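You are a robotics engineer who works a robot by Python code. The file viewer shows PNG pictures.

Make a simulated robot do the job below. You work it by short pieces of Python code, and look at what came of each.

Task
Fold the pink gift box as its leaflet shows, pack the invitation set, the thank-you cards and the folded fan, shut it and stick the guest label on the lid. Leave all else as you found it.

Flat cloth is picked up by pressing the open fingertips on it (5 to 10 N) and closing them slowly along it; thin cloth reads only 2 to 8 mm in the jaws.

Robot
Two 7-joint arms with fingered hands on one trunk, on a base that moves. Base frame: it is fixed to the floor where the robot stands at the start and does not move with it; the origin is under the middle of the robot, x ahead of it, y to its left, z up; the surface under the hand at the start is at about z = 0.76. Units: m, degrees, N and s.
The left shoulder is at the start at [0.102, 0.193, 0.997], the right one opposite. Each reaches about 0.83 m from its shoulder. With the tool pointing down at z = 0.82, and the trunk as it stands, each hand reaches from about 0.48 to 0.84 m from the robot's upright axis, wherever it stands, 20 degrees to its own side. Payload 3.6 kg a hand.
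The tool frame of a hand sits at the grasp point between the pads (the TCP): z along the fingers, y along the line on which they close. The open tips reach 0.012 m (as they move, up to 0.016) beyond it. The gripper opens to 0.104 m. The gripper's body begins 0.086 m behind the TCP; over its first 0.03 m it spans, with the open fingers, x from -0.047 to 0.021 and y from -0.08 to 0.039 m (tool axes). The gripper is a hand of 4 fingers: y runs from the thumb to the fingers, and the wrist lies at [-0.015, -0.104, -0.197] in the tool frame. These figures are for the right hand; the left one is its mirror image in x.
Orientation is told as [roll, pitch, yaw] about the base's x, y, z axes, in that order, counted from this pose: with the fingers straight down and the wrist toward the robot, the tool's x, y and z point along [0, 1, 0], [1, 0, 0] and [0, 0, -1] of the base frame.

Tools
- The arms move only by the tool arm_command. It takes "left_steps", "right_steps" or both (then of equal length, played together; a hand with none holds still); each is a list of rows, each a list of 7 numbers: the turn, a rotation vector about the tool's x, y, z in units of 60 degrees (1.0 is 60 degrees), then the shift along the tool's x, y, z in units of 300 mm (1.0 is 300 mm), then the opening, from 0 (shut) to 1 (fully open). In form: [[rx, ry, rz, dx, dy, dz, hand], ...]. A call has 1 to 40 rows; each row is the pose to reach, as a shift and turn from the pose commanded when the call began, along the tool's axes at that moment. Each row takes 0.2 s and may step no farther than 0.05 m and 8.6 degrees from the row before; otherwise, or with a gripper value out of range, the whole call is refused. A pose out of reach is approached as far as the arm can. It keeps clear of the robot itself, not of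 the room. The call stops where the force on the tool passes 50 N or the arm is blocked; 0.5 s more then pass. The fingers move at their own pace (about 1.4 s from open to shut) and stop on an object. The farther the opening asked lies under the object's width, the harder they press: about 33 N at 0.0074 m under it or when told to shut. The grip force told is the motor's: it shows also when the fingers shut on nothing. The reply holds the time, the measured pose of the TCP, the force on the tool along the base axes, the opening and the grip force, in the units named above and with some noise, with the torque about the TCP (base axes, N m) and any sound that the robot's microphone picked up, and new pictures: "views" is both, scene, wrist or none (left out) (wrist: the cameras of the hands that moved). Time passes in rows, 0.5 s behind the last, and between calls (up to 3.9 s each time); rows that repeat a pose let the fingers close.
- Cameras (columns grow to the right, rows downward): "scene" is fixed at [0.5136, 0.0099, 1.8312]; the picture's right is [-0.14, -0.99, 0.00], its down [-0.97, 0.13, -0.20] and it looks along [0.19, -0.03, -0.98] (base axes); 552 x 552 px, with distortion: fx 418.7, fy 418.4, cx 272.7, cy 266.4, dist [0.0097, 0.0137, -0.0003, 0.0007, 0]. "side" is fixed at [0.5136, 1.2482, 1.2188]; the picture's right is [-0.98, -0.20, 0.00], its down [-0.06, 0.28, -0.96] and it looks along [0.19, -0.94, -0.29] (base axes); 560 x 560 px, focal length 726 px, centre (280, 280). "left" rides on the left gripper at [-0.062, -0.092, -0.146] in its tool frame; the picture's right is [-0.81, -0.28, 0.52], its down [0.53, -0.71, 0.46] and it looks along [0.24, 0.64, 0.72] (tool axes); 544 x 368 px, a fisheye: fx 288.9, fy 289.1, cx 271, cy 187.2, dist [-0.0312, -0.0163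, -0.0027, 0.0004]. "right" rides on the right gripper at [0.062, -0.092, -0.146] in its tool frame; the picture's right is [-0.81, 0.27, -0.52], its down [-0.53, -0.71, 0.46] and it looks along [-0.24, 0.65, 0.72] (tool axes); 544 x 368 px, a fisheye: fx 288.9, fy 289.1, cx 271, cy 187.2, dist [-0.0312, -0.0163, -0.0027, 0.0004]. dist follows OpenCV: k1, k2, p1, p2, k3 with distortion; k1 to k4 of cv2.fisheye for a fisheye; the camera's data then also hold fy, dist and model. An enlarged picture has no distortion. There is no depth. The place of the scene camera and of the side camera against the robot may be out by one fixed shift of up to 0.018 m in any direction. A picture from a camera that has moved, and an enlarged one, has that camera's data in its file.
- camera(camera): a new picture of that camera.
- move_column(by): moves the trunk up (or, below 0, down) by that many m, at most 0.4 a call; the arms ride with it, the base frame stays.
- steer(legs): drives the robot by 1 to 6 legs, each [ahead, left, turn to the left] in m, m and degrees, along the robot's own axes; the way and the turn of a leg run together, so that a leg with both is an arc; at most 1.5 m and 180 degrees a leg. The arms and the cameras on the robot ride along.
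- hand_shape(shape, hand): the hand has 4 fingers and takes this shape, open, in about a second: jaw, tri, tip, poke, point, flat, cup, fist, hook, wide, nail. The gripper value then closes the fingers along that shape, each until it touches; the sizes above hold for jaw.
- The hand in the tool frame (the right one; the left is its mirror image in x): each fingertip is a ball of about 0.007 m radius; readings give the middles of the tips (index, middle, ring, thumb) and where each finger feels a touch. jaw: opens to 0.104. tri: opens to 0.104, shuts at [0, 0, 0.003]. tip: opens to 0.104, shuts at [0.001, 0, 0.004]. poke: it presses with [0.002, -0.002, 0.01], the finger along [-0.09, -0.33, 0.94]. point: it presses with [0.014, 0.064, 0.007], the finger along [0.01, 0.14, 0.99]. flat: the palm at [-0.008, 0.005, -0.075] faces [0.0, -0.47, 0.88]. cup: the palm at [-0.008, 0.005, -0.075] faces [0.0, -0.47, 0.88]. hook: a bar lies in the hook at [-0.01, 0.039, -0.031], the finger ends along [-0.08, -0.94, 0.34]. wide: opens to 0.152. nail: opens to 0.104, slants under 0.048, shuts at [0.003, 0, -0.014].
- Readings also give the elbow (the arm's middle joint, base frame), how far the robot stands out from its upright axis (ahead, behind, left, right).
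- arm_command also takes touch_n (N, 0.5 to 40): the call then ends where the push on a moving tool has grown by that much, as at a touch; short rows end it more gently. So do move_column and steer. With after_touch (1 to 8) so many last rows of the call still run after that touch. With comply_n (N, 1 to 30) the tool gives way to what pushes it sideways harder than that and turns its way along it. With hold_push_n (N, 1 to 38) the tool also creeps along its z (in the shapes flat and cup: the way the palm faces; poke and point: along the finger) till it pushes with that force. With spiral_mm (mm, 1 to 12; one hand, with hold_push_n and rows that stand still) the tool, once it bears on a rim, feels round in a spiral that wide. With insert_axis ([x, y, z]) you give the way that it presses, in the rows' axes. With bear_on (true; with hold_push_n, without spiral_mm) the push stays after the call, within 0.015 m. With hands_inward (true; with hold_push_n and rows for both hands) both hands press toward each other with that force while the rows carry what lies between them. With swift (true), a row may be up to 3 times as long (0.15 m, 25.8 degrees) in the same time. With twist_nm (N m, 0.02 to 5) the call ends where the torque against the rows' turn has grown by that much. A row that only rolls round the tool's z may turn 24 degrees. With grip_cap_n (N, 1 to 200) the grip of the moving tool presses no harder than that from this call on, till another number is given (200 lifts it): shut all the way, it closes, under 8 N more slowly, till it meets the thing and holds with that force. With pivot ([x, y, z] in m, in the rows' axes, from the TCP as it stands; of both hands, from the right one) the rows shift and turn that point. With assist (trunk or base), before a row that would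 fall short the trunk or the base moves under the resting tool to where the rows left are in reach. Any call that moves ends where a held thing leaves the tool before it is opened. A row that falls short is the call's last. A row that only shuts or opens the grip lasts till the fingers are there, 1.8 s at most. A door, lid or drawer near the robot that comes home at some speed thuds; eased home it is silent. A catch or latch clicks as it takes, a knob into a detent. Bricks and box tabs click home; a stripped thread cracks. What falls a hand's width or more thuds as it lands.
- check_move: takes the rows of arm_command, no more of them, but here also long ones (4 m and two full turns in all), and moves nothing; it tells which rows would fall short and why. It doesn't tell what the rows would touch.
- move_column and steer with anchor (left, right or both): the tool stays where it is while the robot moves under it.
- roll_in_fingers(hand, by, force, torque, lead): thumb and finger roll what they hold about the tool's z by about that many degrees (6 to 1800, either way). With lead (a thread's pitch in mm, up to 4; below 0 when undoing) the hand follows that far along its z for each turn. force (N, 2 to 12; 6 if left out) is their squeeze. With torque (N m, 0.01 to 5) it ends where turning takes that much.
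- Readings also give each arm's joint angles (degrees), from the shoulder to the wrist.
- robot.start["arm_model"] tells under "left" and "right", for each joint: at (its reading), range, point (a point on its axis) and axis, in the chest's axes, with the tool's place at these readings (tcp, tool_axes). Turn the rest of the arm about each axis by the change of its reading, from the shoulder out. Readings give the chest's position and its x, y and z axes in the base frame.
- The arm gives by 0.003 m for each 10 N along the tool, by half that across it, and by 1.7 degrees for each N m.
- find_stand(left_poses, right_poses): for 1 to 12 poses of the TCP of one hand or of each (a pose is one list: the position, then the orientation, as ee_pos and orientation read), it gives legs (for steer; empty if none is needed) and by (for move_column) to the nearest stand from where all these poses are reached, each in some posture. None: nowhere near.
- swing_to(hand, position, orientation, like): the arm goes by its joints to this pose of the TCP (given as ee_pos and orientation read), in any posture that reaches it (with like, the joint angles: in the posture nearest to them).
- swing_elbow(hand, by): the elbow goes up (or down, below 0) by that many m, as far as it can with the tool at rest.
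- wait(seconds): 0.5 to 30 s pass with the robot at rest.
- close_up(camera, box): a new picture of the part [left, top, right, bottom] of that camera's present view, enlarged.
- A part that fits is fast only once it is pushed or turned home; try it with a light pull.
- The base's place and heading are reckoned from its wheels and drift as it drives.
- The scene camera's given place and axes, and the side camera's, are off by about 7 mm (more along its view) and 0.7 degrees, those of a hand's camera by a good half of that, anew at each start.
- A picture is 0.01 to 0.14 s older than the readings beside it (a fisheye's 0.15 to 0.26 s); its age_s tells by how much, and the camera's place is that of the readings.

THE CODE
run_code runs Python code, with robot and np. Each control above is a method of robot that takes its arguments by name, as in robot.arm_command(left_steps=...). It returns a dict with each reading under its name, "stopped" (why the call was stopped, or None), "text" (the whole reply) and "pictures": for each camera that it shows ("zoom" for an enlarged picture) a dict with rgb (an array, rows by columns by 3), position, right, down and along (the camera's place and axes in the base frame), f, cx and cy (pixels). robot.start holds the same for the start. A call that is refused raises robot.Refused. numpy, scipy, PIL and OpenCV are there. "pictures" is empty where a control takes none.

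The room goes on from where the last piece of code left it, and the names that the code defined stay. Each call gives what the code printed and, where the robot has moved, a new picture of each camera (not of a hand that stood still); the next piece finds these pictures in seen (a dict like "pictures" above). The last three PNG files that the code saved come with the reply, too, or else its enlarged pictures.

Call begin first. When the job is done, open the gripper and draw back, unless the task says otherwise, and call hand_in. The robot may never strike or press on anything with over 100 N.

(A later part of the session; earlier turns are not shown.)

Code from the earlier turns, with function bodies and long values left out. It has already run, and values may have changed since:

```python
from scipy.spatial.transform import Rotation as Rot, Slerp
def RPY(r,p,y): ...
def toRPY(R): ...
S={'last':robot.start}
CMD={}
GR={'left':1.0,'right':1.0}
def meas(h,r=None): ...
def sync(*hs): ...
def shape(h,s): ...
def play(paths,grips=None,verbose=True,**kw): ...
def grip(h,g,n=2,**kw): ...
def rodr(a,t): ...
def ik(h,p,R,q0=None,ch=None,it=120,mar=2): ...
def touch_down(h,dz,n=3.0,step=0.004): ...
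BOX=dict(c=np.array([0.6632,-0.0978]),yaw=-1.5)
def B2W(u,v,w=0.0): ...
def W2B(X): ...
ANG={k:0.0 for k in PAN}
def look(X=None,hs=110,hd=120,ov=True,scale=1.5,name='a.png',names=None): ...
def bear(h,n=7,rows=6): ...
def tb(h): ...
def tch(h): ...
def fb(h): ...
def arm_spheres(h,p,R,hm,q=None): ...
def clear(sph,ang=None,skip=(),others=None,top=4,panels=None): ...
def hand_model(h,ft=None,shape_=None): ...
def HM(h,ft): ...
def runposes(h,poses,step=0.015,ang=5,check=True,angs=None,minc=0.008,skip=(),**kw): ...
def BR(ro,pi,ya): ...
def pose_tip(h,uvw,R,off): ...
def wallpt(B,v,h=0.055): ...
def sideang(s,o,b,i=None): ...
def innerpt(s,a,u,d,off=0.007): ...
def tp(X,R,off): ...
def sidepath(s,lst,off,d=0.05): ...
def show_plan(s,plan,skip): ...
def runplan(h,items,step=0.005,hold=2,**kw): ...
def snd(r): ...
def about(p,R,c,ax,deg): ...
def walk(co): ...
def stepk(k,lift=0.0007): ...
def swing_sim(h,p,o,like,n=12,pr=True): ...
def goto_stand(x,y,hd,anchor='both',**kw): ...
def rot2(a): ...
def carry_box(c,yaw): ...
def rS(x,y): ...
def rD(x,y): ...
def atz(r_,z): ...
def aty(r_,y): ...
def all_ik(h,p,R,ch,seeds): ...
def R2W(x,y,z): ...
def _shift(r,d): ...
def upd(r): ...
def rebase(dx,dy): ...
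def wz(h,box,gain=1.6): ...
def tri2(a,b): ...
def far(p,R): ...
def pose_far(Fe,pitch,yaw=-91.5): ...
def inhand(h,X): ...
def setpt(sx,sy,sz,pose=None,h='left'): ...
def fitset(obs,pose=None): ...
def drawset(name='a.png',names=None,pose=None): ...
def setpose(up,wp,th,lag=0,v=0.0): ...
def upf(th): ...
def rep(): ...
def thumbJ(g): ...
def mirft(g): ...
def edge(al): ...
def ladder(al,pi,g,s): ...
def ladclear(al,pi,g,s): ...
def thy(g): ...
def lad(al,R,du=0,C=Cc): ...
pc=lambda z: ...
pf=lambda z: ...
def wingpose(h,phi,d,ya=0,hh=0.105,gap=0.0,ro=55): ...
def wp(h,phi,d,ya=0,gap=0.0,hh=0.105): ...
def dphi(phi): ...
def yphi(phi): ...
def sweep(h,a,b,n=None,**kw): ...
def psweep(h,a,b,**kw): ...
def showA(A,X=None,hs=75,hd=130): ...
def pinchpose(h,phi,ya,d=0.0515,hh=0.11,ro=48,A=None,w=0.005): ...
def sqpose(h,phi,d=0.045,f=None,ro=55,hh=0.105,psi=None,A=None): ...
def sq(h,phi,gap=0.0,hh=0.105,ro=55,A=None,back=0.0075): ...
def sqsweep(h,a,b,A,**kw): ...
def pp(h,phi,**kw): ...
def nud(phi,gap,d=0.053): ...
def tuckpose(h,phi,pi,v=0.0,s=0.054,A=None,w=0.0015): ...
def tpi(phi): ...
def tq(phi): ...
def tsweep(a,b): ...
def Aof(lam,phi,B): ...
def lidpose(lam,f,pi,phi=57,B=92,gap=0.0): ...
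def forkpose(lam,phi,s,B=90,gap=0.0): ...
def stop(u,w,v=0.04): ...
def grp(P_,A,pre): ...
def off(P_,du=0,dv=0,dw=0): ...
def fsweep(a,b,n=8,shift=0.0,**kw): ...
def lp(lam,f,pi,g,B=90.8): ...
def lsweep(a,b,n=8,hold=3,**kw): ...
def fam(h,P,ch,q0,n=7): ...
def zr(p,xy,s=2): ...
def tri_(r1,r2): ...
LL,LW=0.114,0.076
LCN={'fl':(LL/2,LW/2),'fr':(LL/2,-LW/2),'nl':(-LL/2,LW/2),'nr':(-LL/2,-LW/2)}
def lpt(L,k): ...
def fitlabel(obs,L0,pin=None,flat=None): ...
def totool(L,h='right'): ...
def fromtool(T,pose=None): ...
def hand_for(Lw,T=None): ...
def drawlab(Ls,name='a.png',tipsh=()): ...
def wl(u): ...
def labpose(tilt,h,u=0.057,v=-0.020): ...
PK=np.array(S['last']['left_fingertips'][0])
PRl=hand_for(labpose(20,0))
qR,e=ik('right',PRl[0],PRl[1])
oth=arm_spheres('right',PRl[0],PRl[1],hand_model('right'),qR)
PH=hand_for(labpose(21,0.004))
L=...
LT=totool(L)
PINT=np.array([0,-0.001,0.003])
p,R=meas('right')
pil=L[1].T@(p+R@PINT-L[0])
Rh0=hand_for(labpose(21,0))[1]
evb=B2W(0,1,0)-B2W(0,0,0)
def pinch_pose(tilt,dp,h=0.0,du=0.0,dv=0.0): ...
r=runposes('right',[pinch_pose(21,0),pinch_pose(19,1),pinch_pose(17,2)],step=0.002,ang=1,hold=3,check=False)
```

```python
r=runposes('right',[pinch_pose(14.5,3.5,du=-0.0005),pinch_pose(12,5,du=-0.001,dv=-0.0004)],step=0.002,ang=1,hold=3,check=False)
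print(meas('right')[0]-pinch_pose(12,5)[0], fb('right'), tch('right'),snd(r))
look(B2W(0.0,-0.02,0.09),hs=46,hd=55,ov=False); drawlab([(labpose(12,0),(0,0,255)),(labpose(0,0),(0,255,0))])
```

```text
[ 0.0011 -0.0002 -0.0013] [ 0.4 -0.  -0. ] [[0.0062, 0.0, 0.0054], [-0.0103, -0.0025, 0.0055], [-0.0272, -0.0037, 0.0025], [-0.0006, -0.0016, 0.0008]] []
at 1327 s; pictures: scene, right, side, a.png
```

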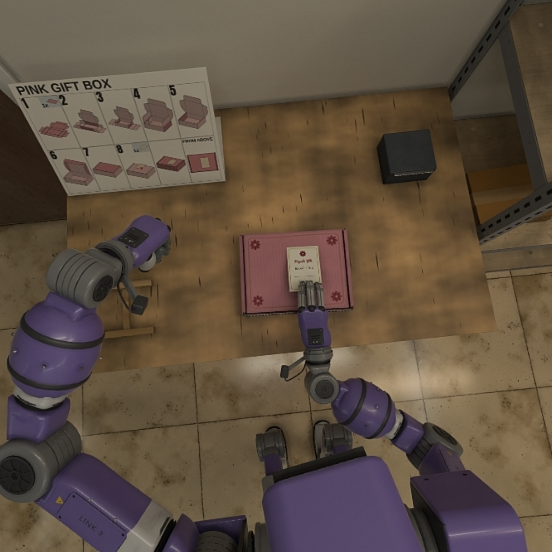

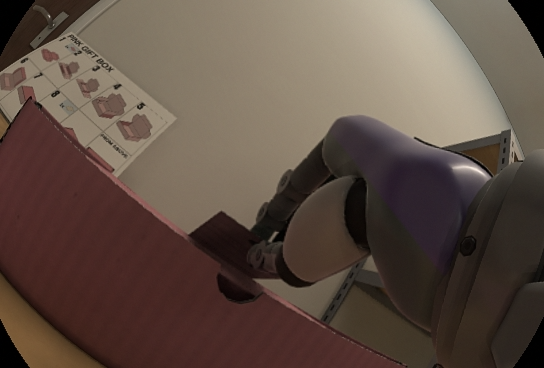

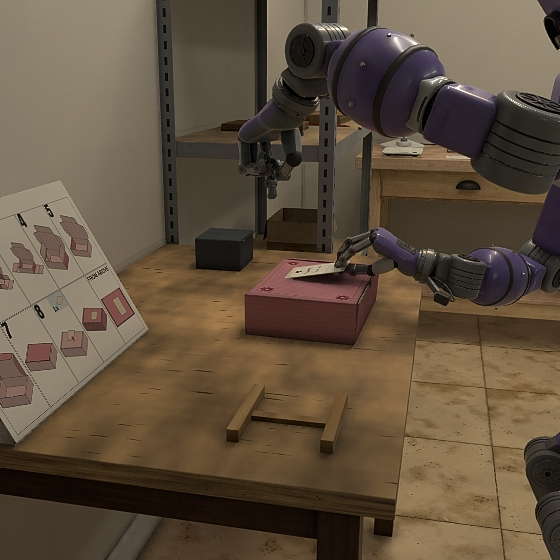

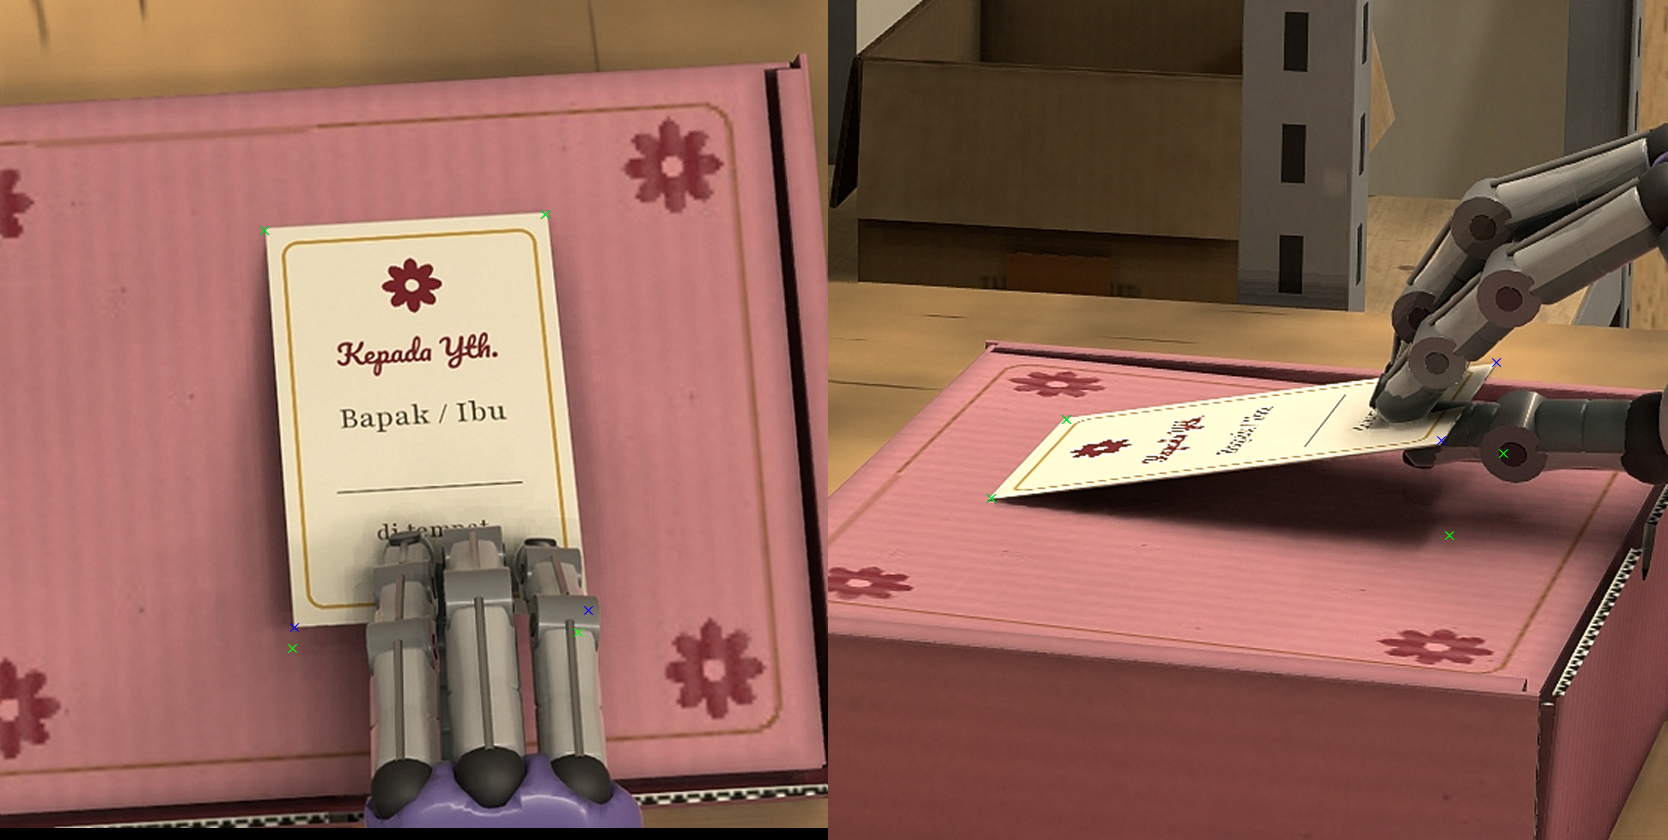

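```python
RL=BR(0,-15,-68)
def pk(u,v,w,R_=None): return tp(B2W(u,v,w),RL if R_ is None else R_,PK)
r=runposes('left',[pk(0.05,0.05,0.20),pk(0.048,-0.02,0.14),pk(0.048,-0.02,0.102)],step=0.015,ang=4,hold=2)
runposes('left',[pk(0.048,-0.02,0.102)],check=False,hold=2)
print(tb('left').round(4),fb('left'),fb('right'))
look(B2W(0.0,-0.02,0.09),hs=46,hd=55,ov=False); drawlab([(labpose(12,0),(0,0,255)),(labpose(0,0),(0,255,0))],tipsh=('left',))
```

```text
left min clearance (0.0206, 'index2', 'lid', 24, 25)
[[ 0.0465 -0.0148  0.1041]
 [ 0.0503  0.0062  0.151 ]
 [ 0.0624  0.0181  0.1582]
 [ 0.0365 -0.0008  0.1465]] [-0.4  0.   0. ] [-0.2  0.1  0.5]
at 1333 s; pictures: scene, left, side, a.png
```

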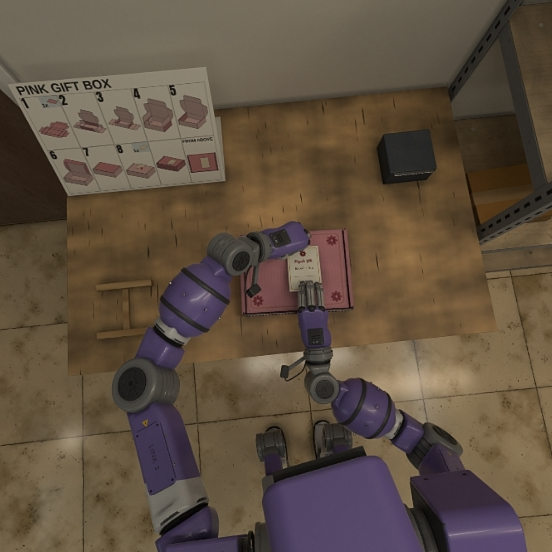

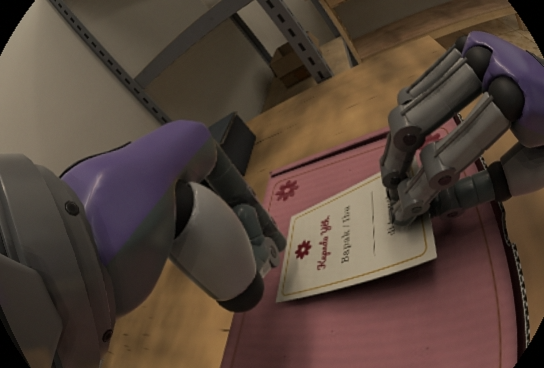

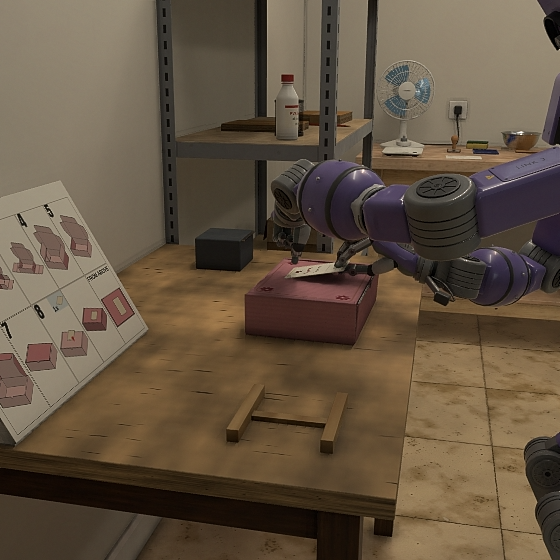

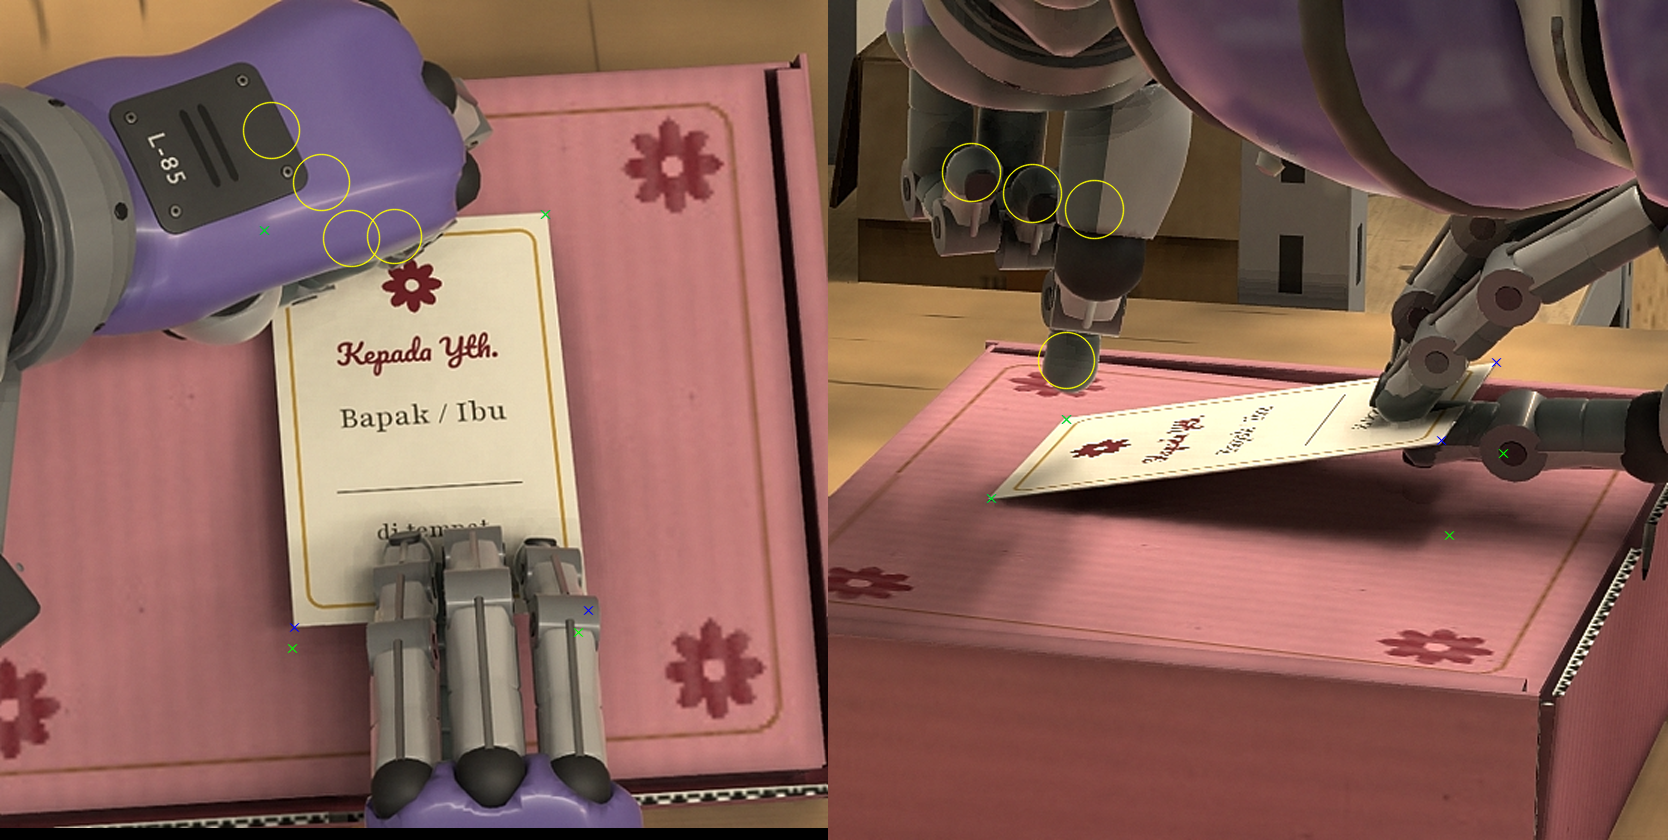

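```python
print(S['last']['left_fingertips']); PK=np.array(S['last']['left_fingertips'][0])
runposes('left',[pk(0.0485,-0.02,0.094)],check=False,hold=2)
runposes('left',[pk(0.0485,-0.02,0.091)],check=False,hold=2)
print(tb('left')[0].round(4))
r=touch_down('left',0.011,n=1.5,step=0.001); print(r['stopped'],tb('left')[0].round(4),fb('left'),tch('left'))
if r['stopped'] or tch('left'):
    r=bear('left',3,6); print(snd(r),tb('left')[0].round(4),fb('left'),fb('right'))
look(B2W(0.0,-0.02,0.09),hs=46,hd=55,ov=False); drawlab([(labpose(12,0),(0,0,255)),(labpose(0,0),(0,255,0))],tipsh=('left',))
```

```text
[[-0.0023, 0.0021, 0.0035], [0.0091, -0.0029, -0.0465], [0.0249, -0.0073, -0.0551], [-0.0063, -0.0029, -0.0419]]
[ 0.0482 -0.0205  0.09  ]
stopped in row 7 (left hand): the force on the tool changed by as much as was asked; the commanded pose now lies on the row's line, as far along as the tool got [ 0.0479 -0.0193  0.0865] [-0.2  0.7 -0.3] [[-0.0039, 0.0028, 0.0109], None, None, None]
left p [ 0.7387 -0.0768  0.8476] o [0.3, -14.8, -72.5] F [-0.6, 0.2, 1.6] M [0.02, 0.02, 0.01] w 0.0 gf 0.0 q [100.1, 22.9, -72.5, 68.6, 100.5, -47.5, -42.6]
   >> left_touch: [[-0.0049, 0.0018, 0.0101], -, -, -]
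   >> right_touch: [[0.0061, -0.001, 0.0049], [-0.0102, -0.0019, 0.0036], [-0.0274, -0.0053, 0.0021], [0.0002, -0.0031, 0.0005]]
   >> left joints allow a turn about the tool's z of: [40.0, -20.0]
[] [ 0.0472 -0.0171  0.0855] [ 0.1 -0.1  2.6] [0.1 0.  0.2]
at 1338 s; pictures: scene, left, side, a.png
```

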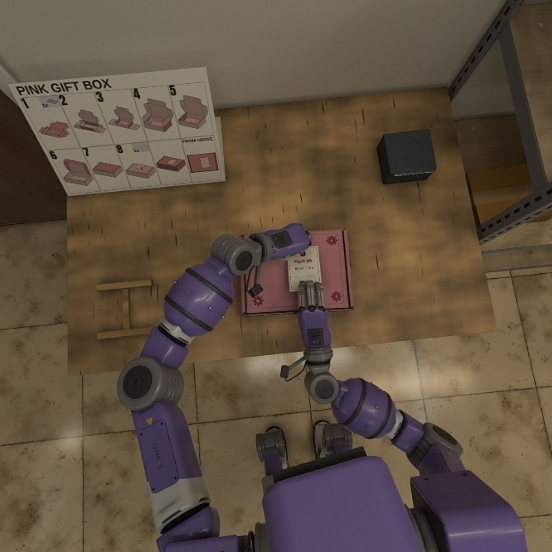

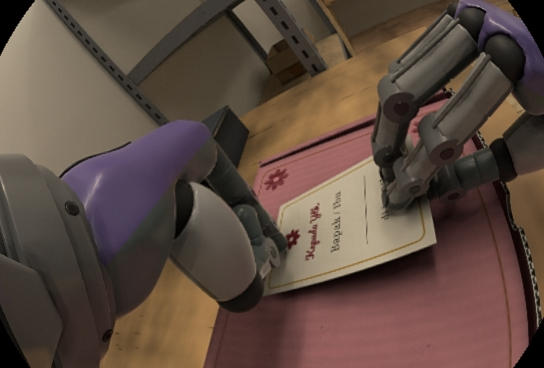

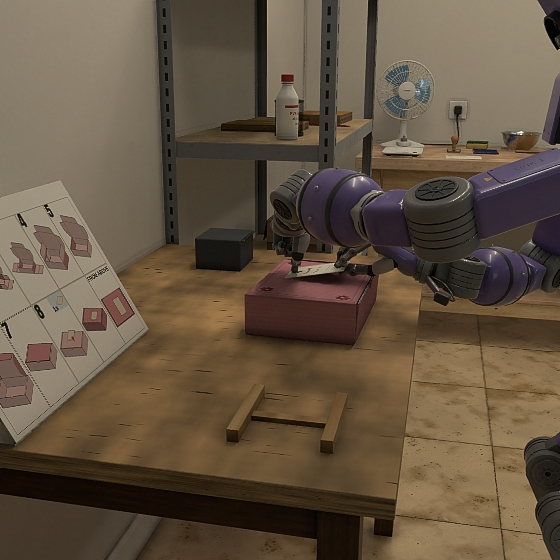

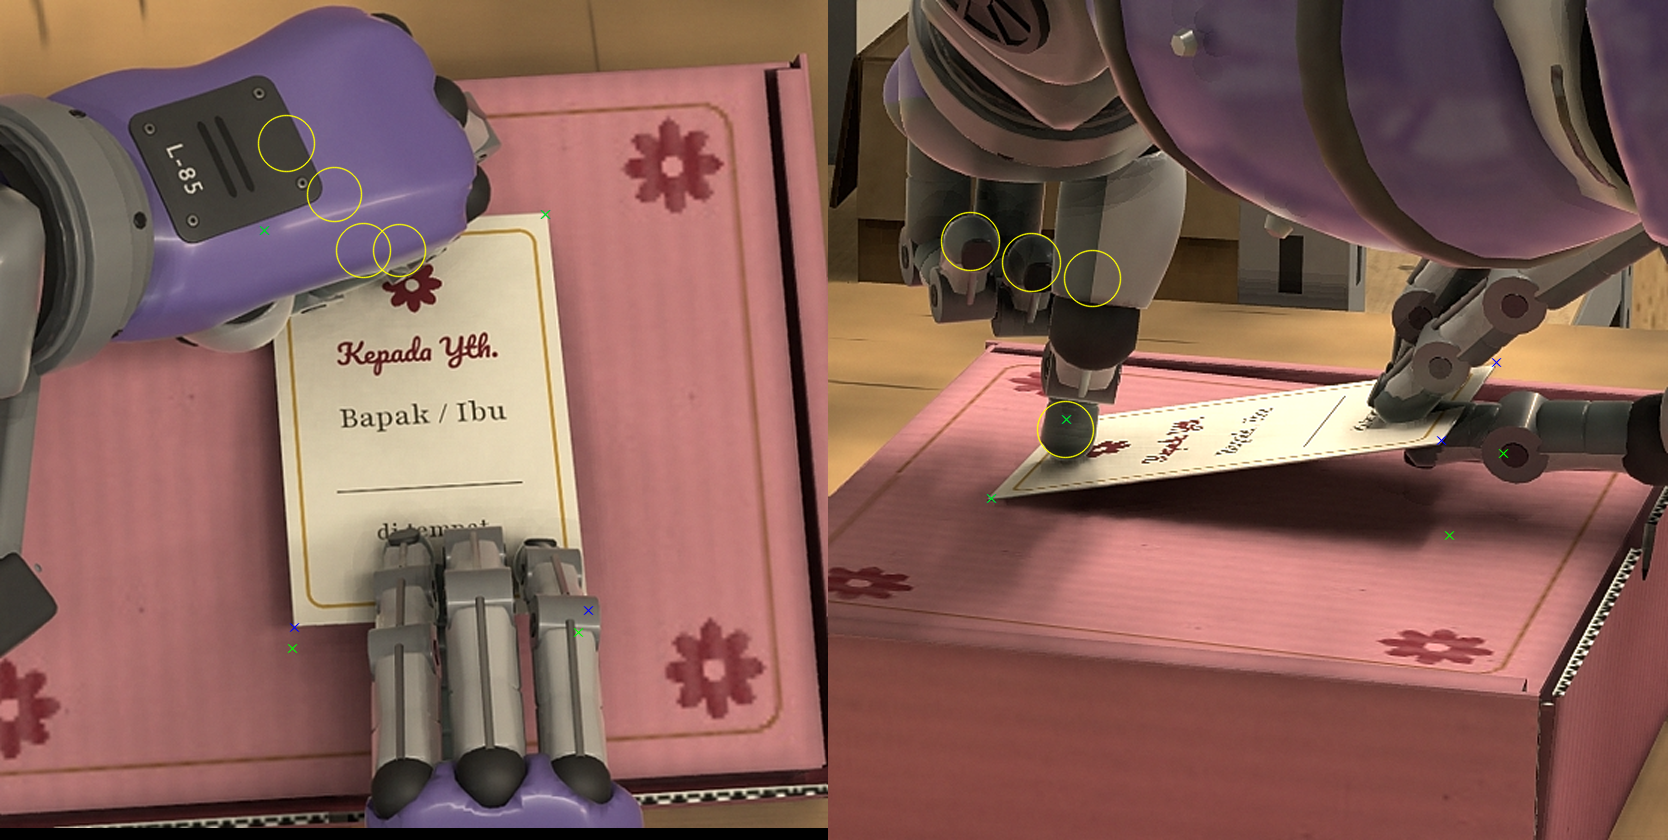

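```python
sync('right')
r=grip('right',0.09,6); print(tb('right').round(4),tch('right'),fb('left'),tch('left'),snd(r))
p,R=CMD['right']
r=runposes('right',[off((p,R),-0.008,0,0.0)],step=0.002,check=False,hold=2); print(tb('right').round(4),tch('right'),fb('right'),fb('left'),snd(r))
look(B2W(0.0,-0.02,0.09),hs=46,hd=55,ov=False); drawlab([(labpose(0,0),(0,255,0))])
```

```text
right p [ 0.6476 -0.0761  0.8586] o [-12.6, -64.1, 8.7] F [-1.2, -0.3, -0.6] M [0.04, 0.0, 0.02] w 0.0088 gf 0.1 q [38.4, 18.3, -50.9, 112.0, 100.9, 55.1, -101.6]
   >> left_touch: [[-0.006, 0.0026, 0.0112], -, -, -]
   >> right_touch: [-, -, -, [-0.0001, -0.0071, 0.0013]]
   >> right joints allow a turn about the tool's z of: [90.0, -70.0]
[[-0.0346 -0.0148  0.105 ]
 [-0.0354 -0.0307  0.1075]
 [-0.0384 -0.0476  0.1083]
 [-0.0453 -0.023   0.0854]] [None, None, None, [-0.0001, -0.0071, 0.0013]] [ 0.4 -0.2  2.7] [[-0.006, 0.0026, 0.0112], None, None, None] []
[[-0.0425 -0.0145  0.1062]
 [-0.0433 -0.0304  0.1087]
 [-0.0463 -0.0472  0.1095]
 [-0.0534 -0.0224  0.0881]] None [-0.2  0.5 -0. ] [ 0.6 -0.3  2.4] []
at 1342 s; pictures: scene, right, side, a.png
```

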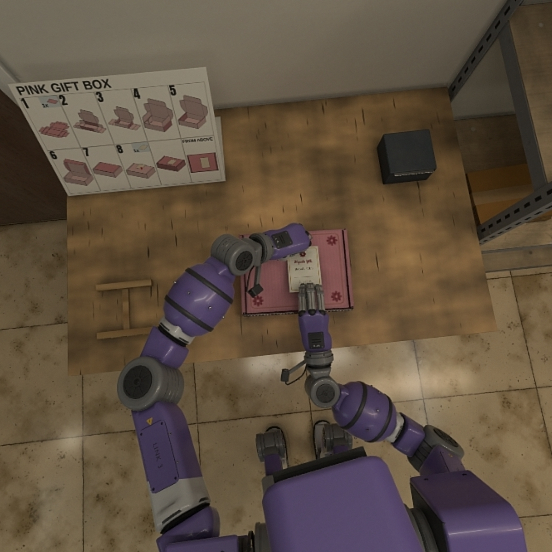

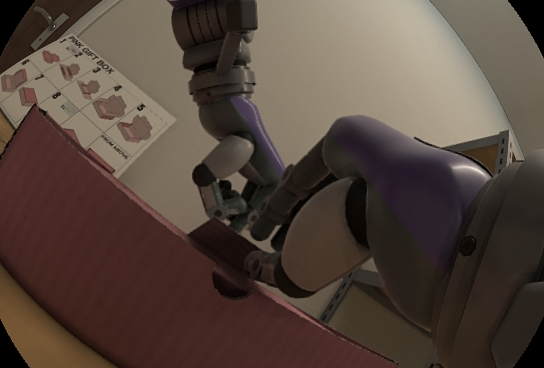

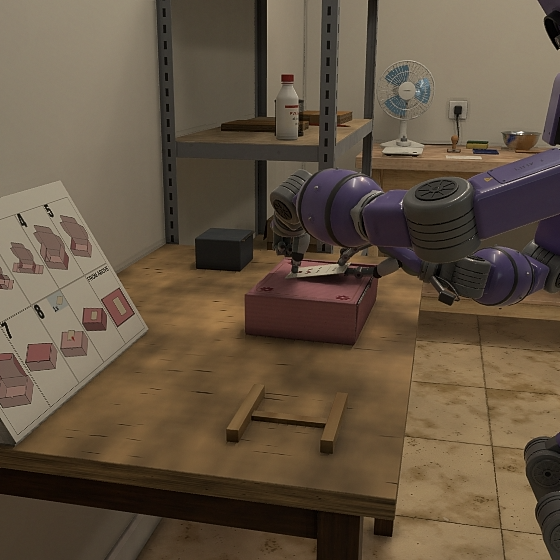

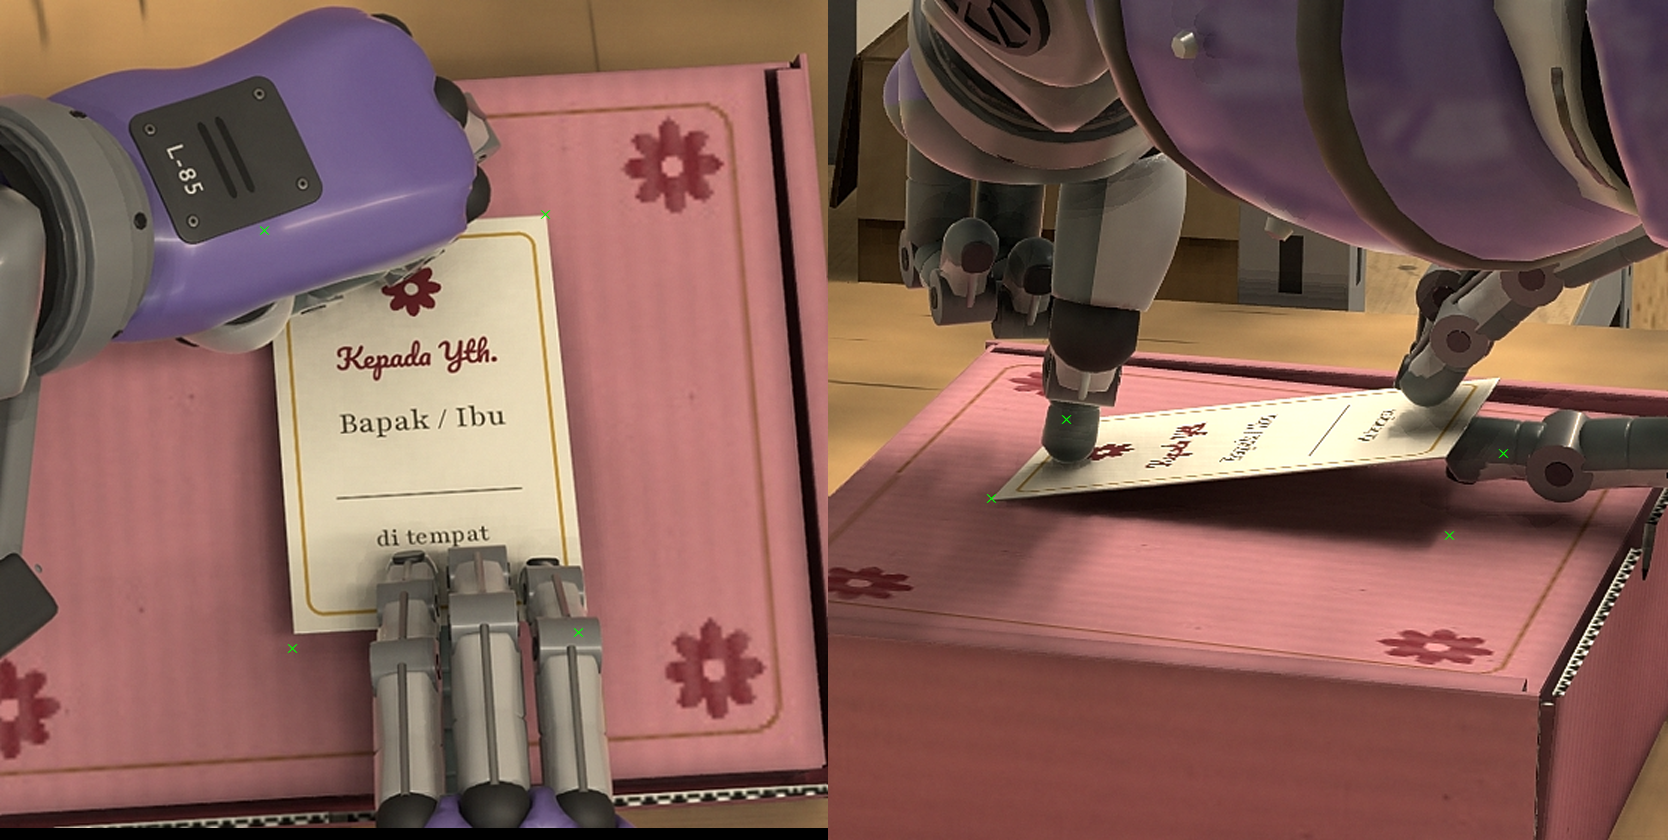

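```python
p,R=CMD['right']
r=runposes('right',[off((p,R),-0.016,0,-0.001)],step=0.001,check=False,hold=2); print(tb('right').round(4),tch('right'),fb('right'),fb('left'),snd(r))
p,R=CMD['right']
r=runposes('right',[off((p,R),-0.02,0,0.015),off((p,R),-0.04,-0.01,0.04)],step=0.006,check=False,hold=2); print(fb('right'),fb('left'),tb('left')[0],snd(r))
look(B2W(0.0,-0.02,0.08),hs=46,hd=55,ov=False); drawlab([(labpose(-1.42,0),(0,255,0))])
```

```text
[[-0.0577 -0.0117  0.1069]
 [-0.0584 -0.0296  0.1078]
 [-0.0608 -0.045   0.1108]
 [-0.07   -0.021   0.0852]] None [ 0.2  0.1 -0. ] [-0.3  0.4  3.3] []
[ 0.2 -0.  -0.2] [ 0.4 -0.6  2.2] [ 0.0416 -0.009   0.0829] []
at 1350 s; pictures: scene, right, side, a.png
```

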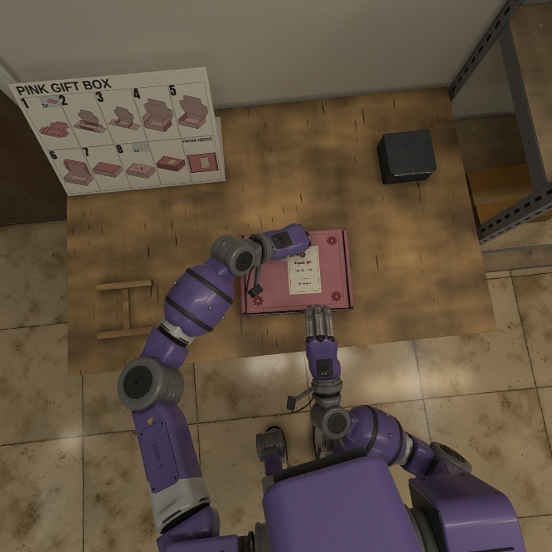

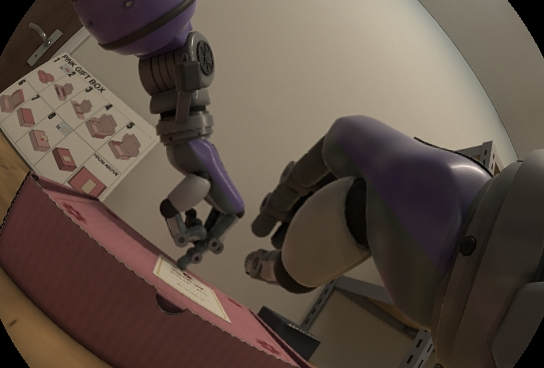

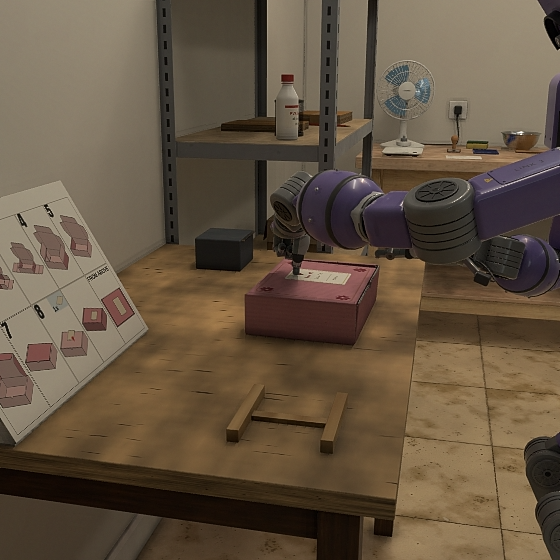

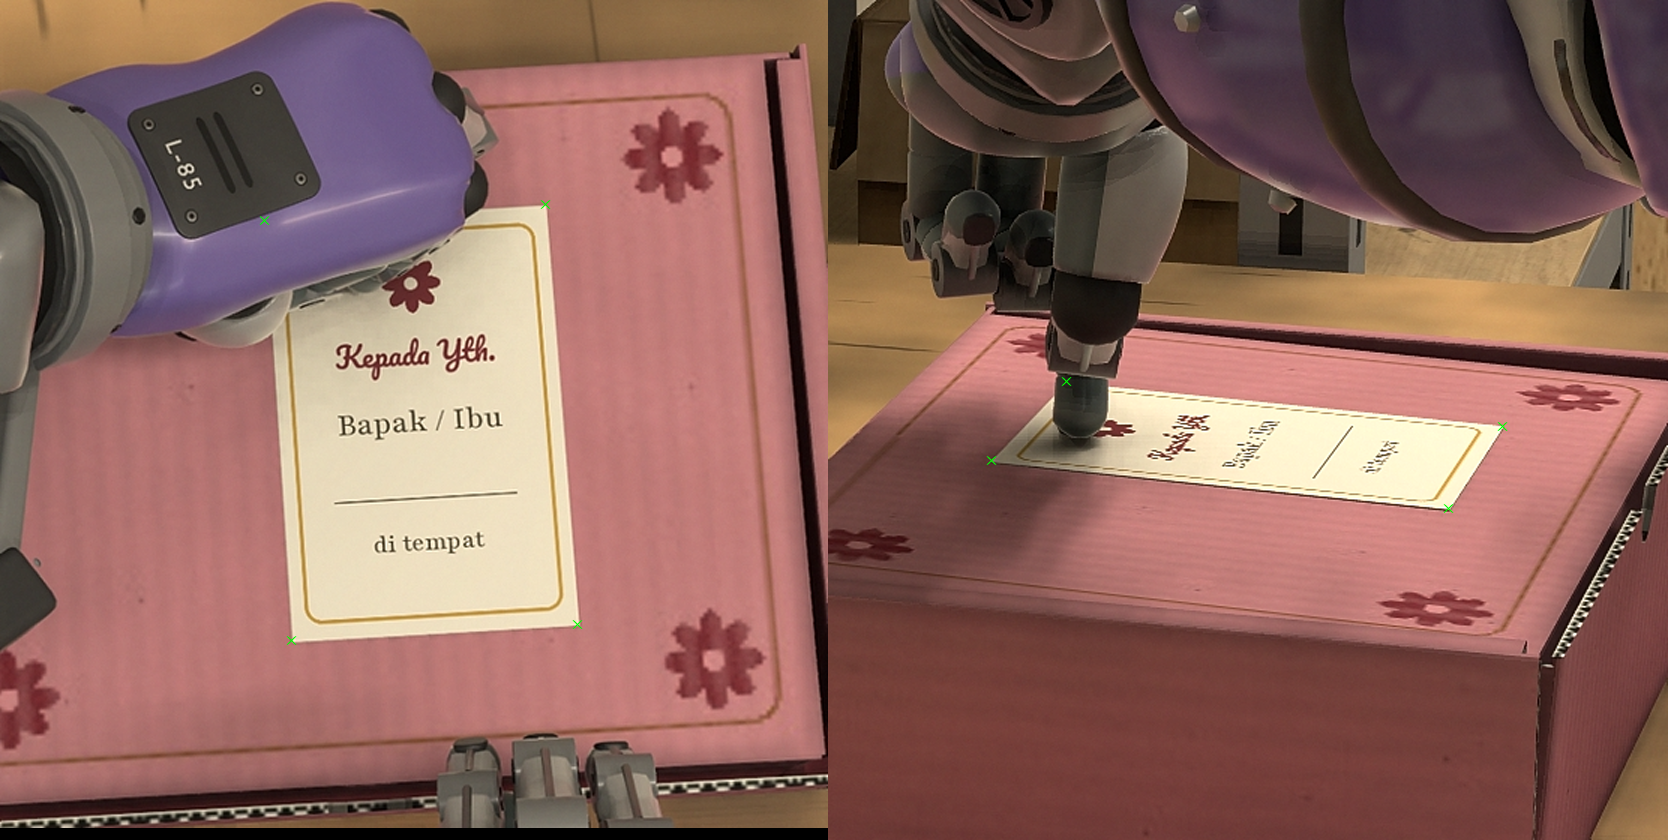

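```python
sync('left'); p,R=CMD['left']
runposes('left',[off((p,R),0,0,0.05)],step=0.005,check=False)
p,R=CMD['right']
runposes('right',[off((p,R),0.0,-0.03,0.04),(np.array([0.68,-0.33,0.96]),RPY(0,-55,0))],step=0.02,g=0.5)
shape('left','jaw'); grip('left',0.04,8,grip_cap_n=200)
print(S['last']['left_fingertips'])
look(B2W(0.0,-0.02,0.08),hs=46,hd=55,ov=False); drawlab([(labpose(-1.42,0),(0,255,0))])
```

```text
right min clearance (0.0565, 'thumb2', 'F', 0, 16)
left p [ 0.7388 -0.0772  0.8934] o [0.4, -14.8, -72.5] F [0.9, -0.4, -0.6] M [0.0, -0.02, 0.01] w 0.0035 gf 0.1 q [103.9, 23.9, -71.1, 71.6, 99.6, -50.9, -37.5]
   >> left joints allow a turn about the tool's z of: [40.0, -170.0]
[[-0.0061, 0.009, 0.0041], [0.0115, 0.0091, 0.0032], [0.0277, 0.0103, 0.0], [-0.0011, -0.01, 0.0038]]
at 1360 s; pictures: scene, right, left, side, a.png
```

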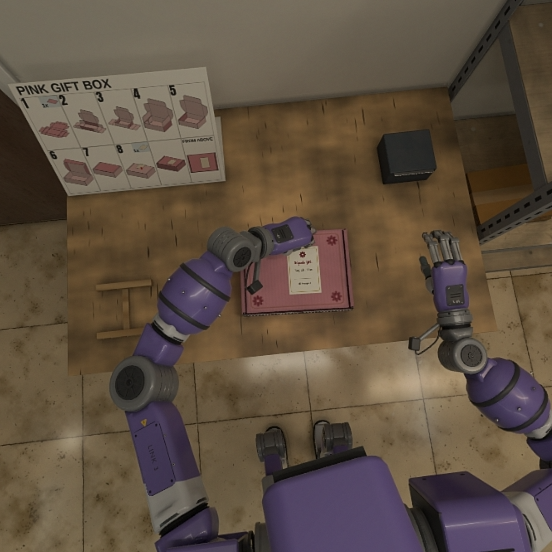

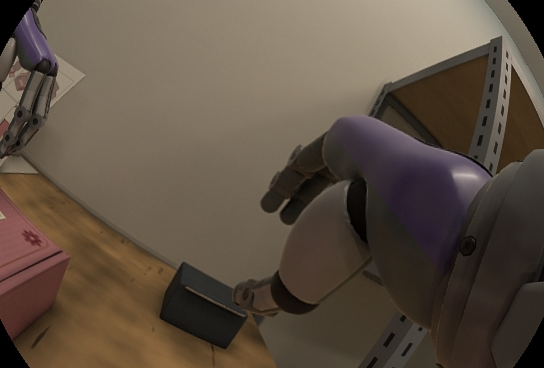

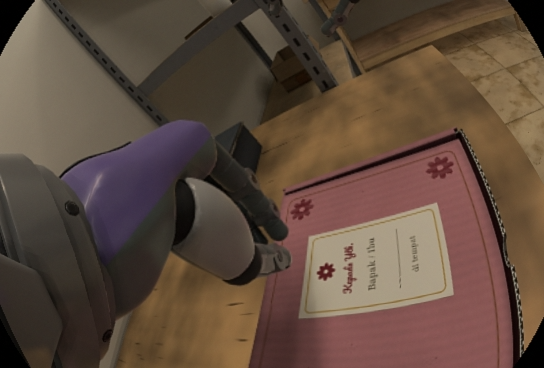

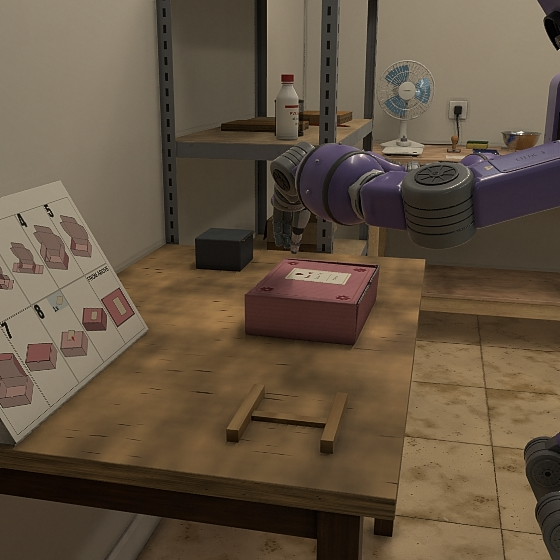

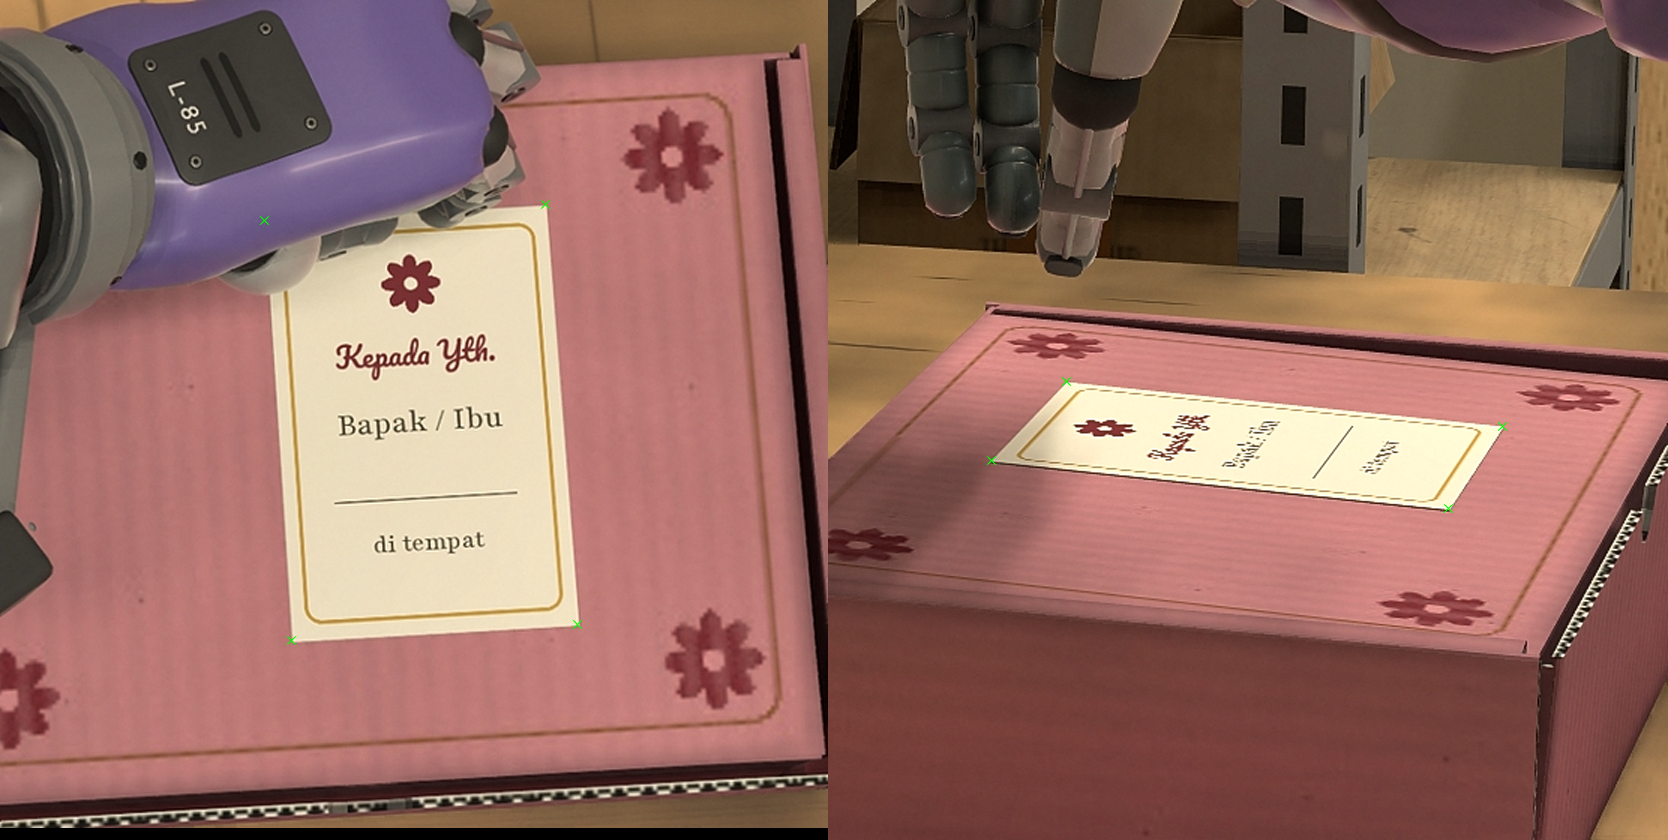

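```python
RP=BR(0,0,-60); CP=np.array([0.0015,0.003,0.0038])
def pp(u,v,h): return tp(B2W(u,v,wl(u)+0.0078+h),RP,CP)
def press(u,v,n=9,rows=9,check=False):
    runposes('left',[pp(u,v,0.010)],step=0.012,ang=4,check=check,minc=0.004)
    runposes('left',[pp(u,v,0.003)],step=0.004,check=False)
    r=touch_down('left',0.008,n=2.5,step=0.002)
    r=play({'left':[CMD['left']]*rows},hold_push_n=n,verbose=False)
    print((u,v),'F',fb('left'),'tips w',tb('left')[:,2].round(4),[t is not None for t in (tch('left') or [])],snd(r),r['stopped'])
    sync('left'); p,R=CMD['left']
    play({'left':[(p+[0,0,z],R) for z in (0.004,0.008,0.013,0.018)]},verbose=False); sync('left')
runposes('left',[pp(0,-0.02,0.03)],step=0.012,ang=4)
press(0,-0.02,check=True)
look(B2W(0.0,-0.02,0.08),hs=46,hd=55,ov=False); drawlab([(labpose(-1.42,0),(0,255,0))])
```

```text
left min clearance (0.0315, 'index2', 'lid', 4, 5)
left min clearance (0.0115, 'index2', 'lid', 1, 2)
(0, -0.02) F [-0.8  0.8  8.4] tips w [0.083  0.0837 0.0869 0.0831] [True, True, False, True] [] None
at 1368 s; pictures: scene, left, side, a.png
```

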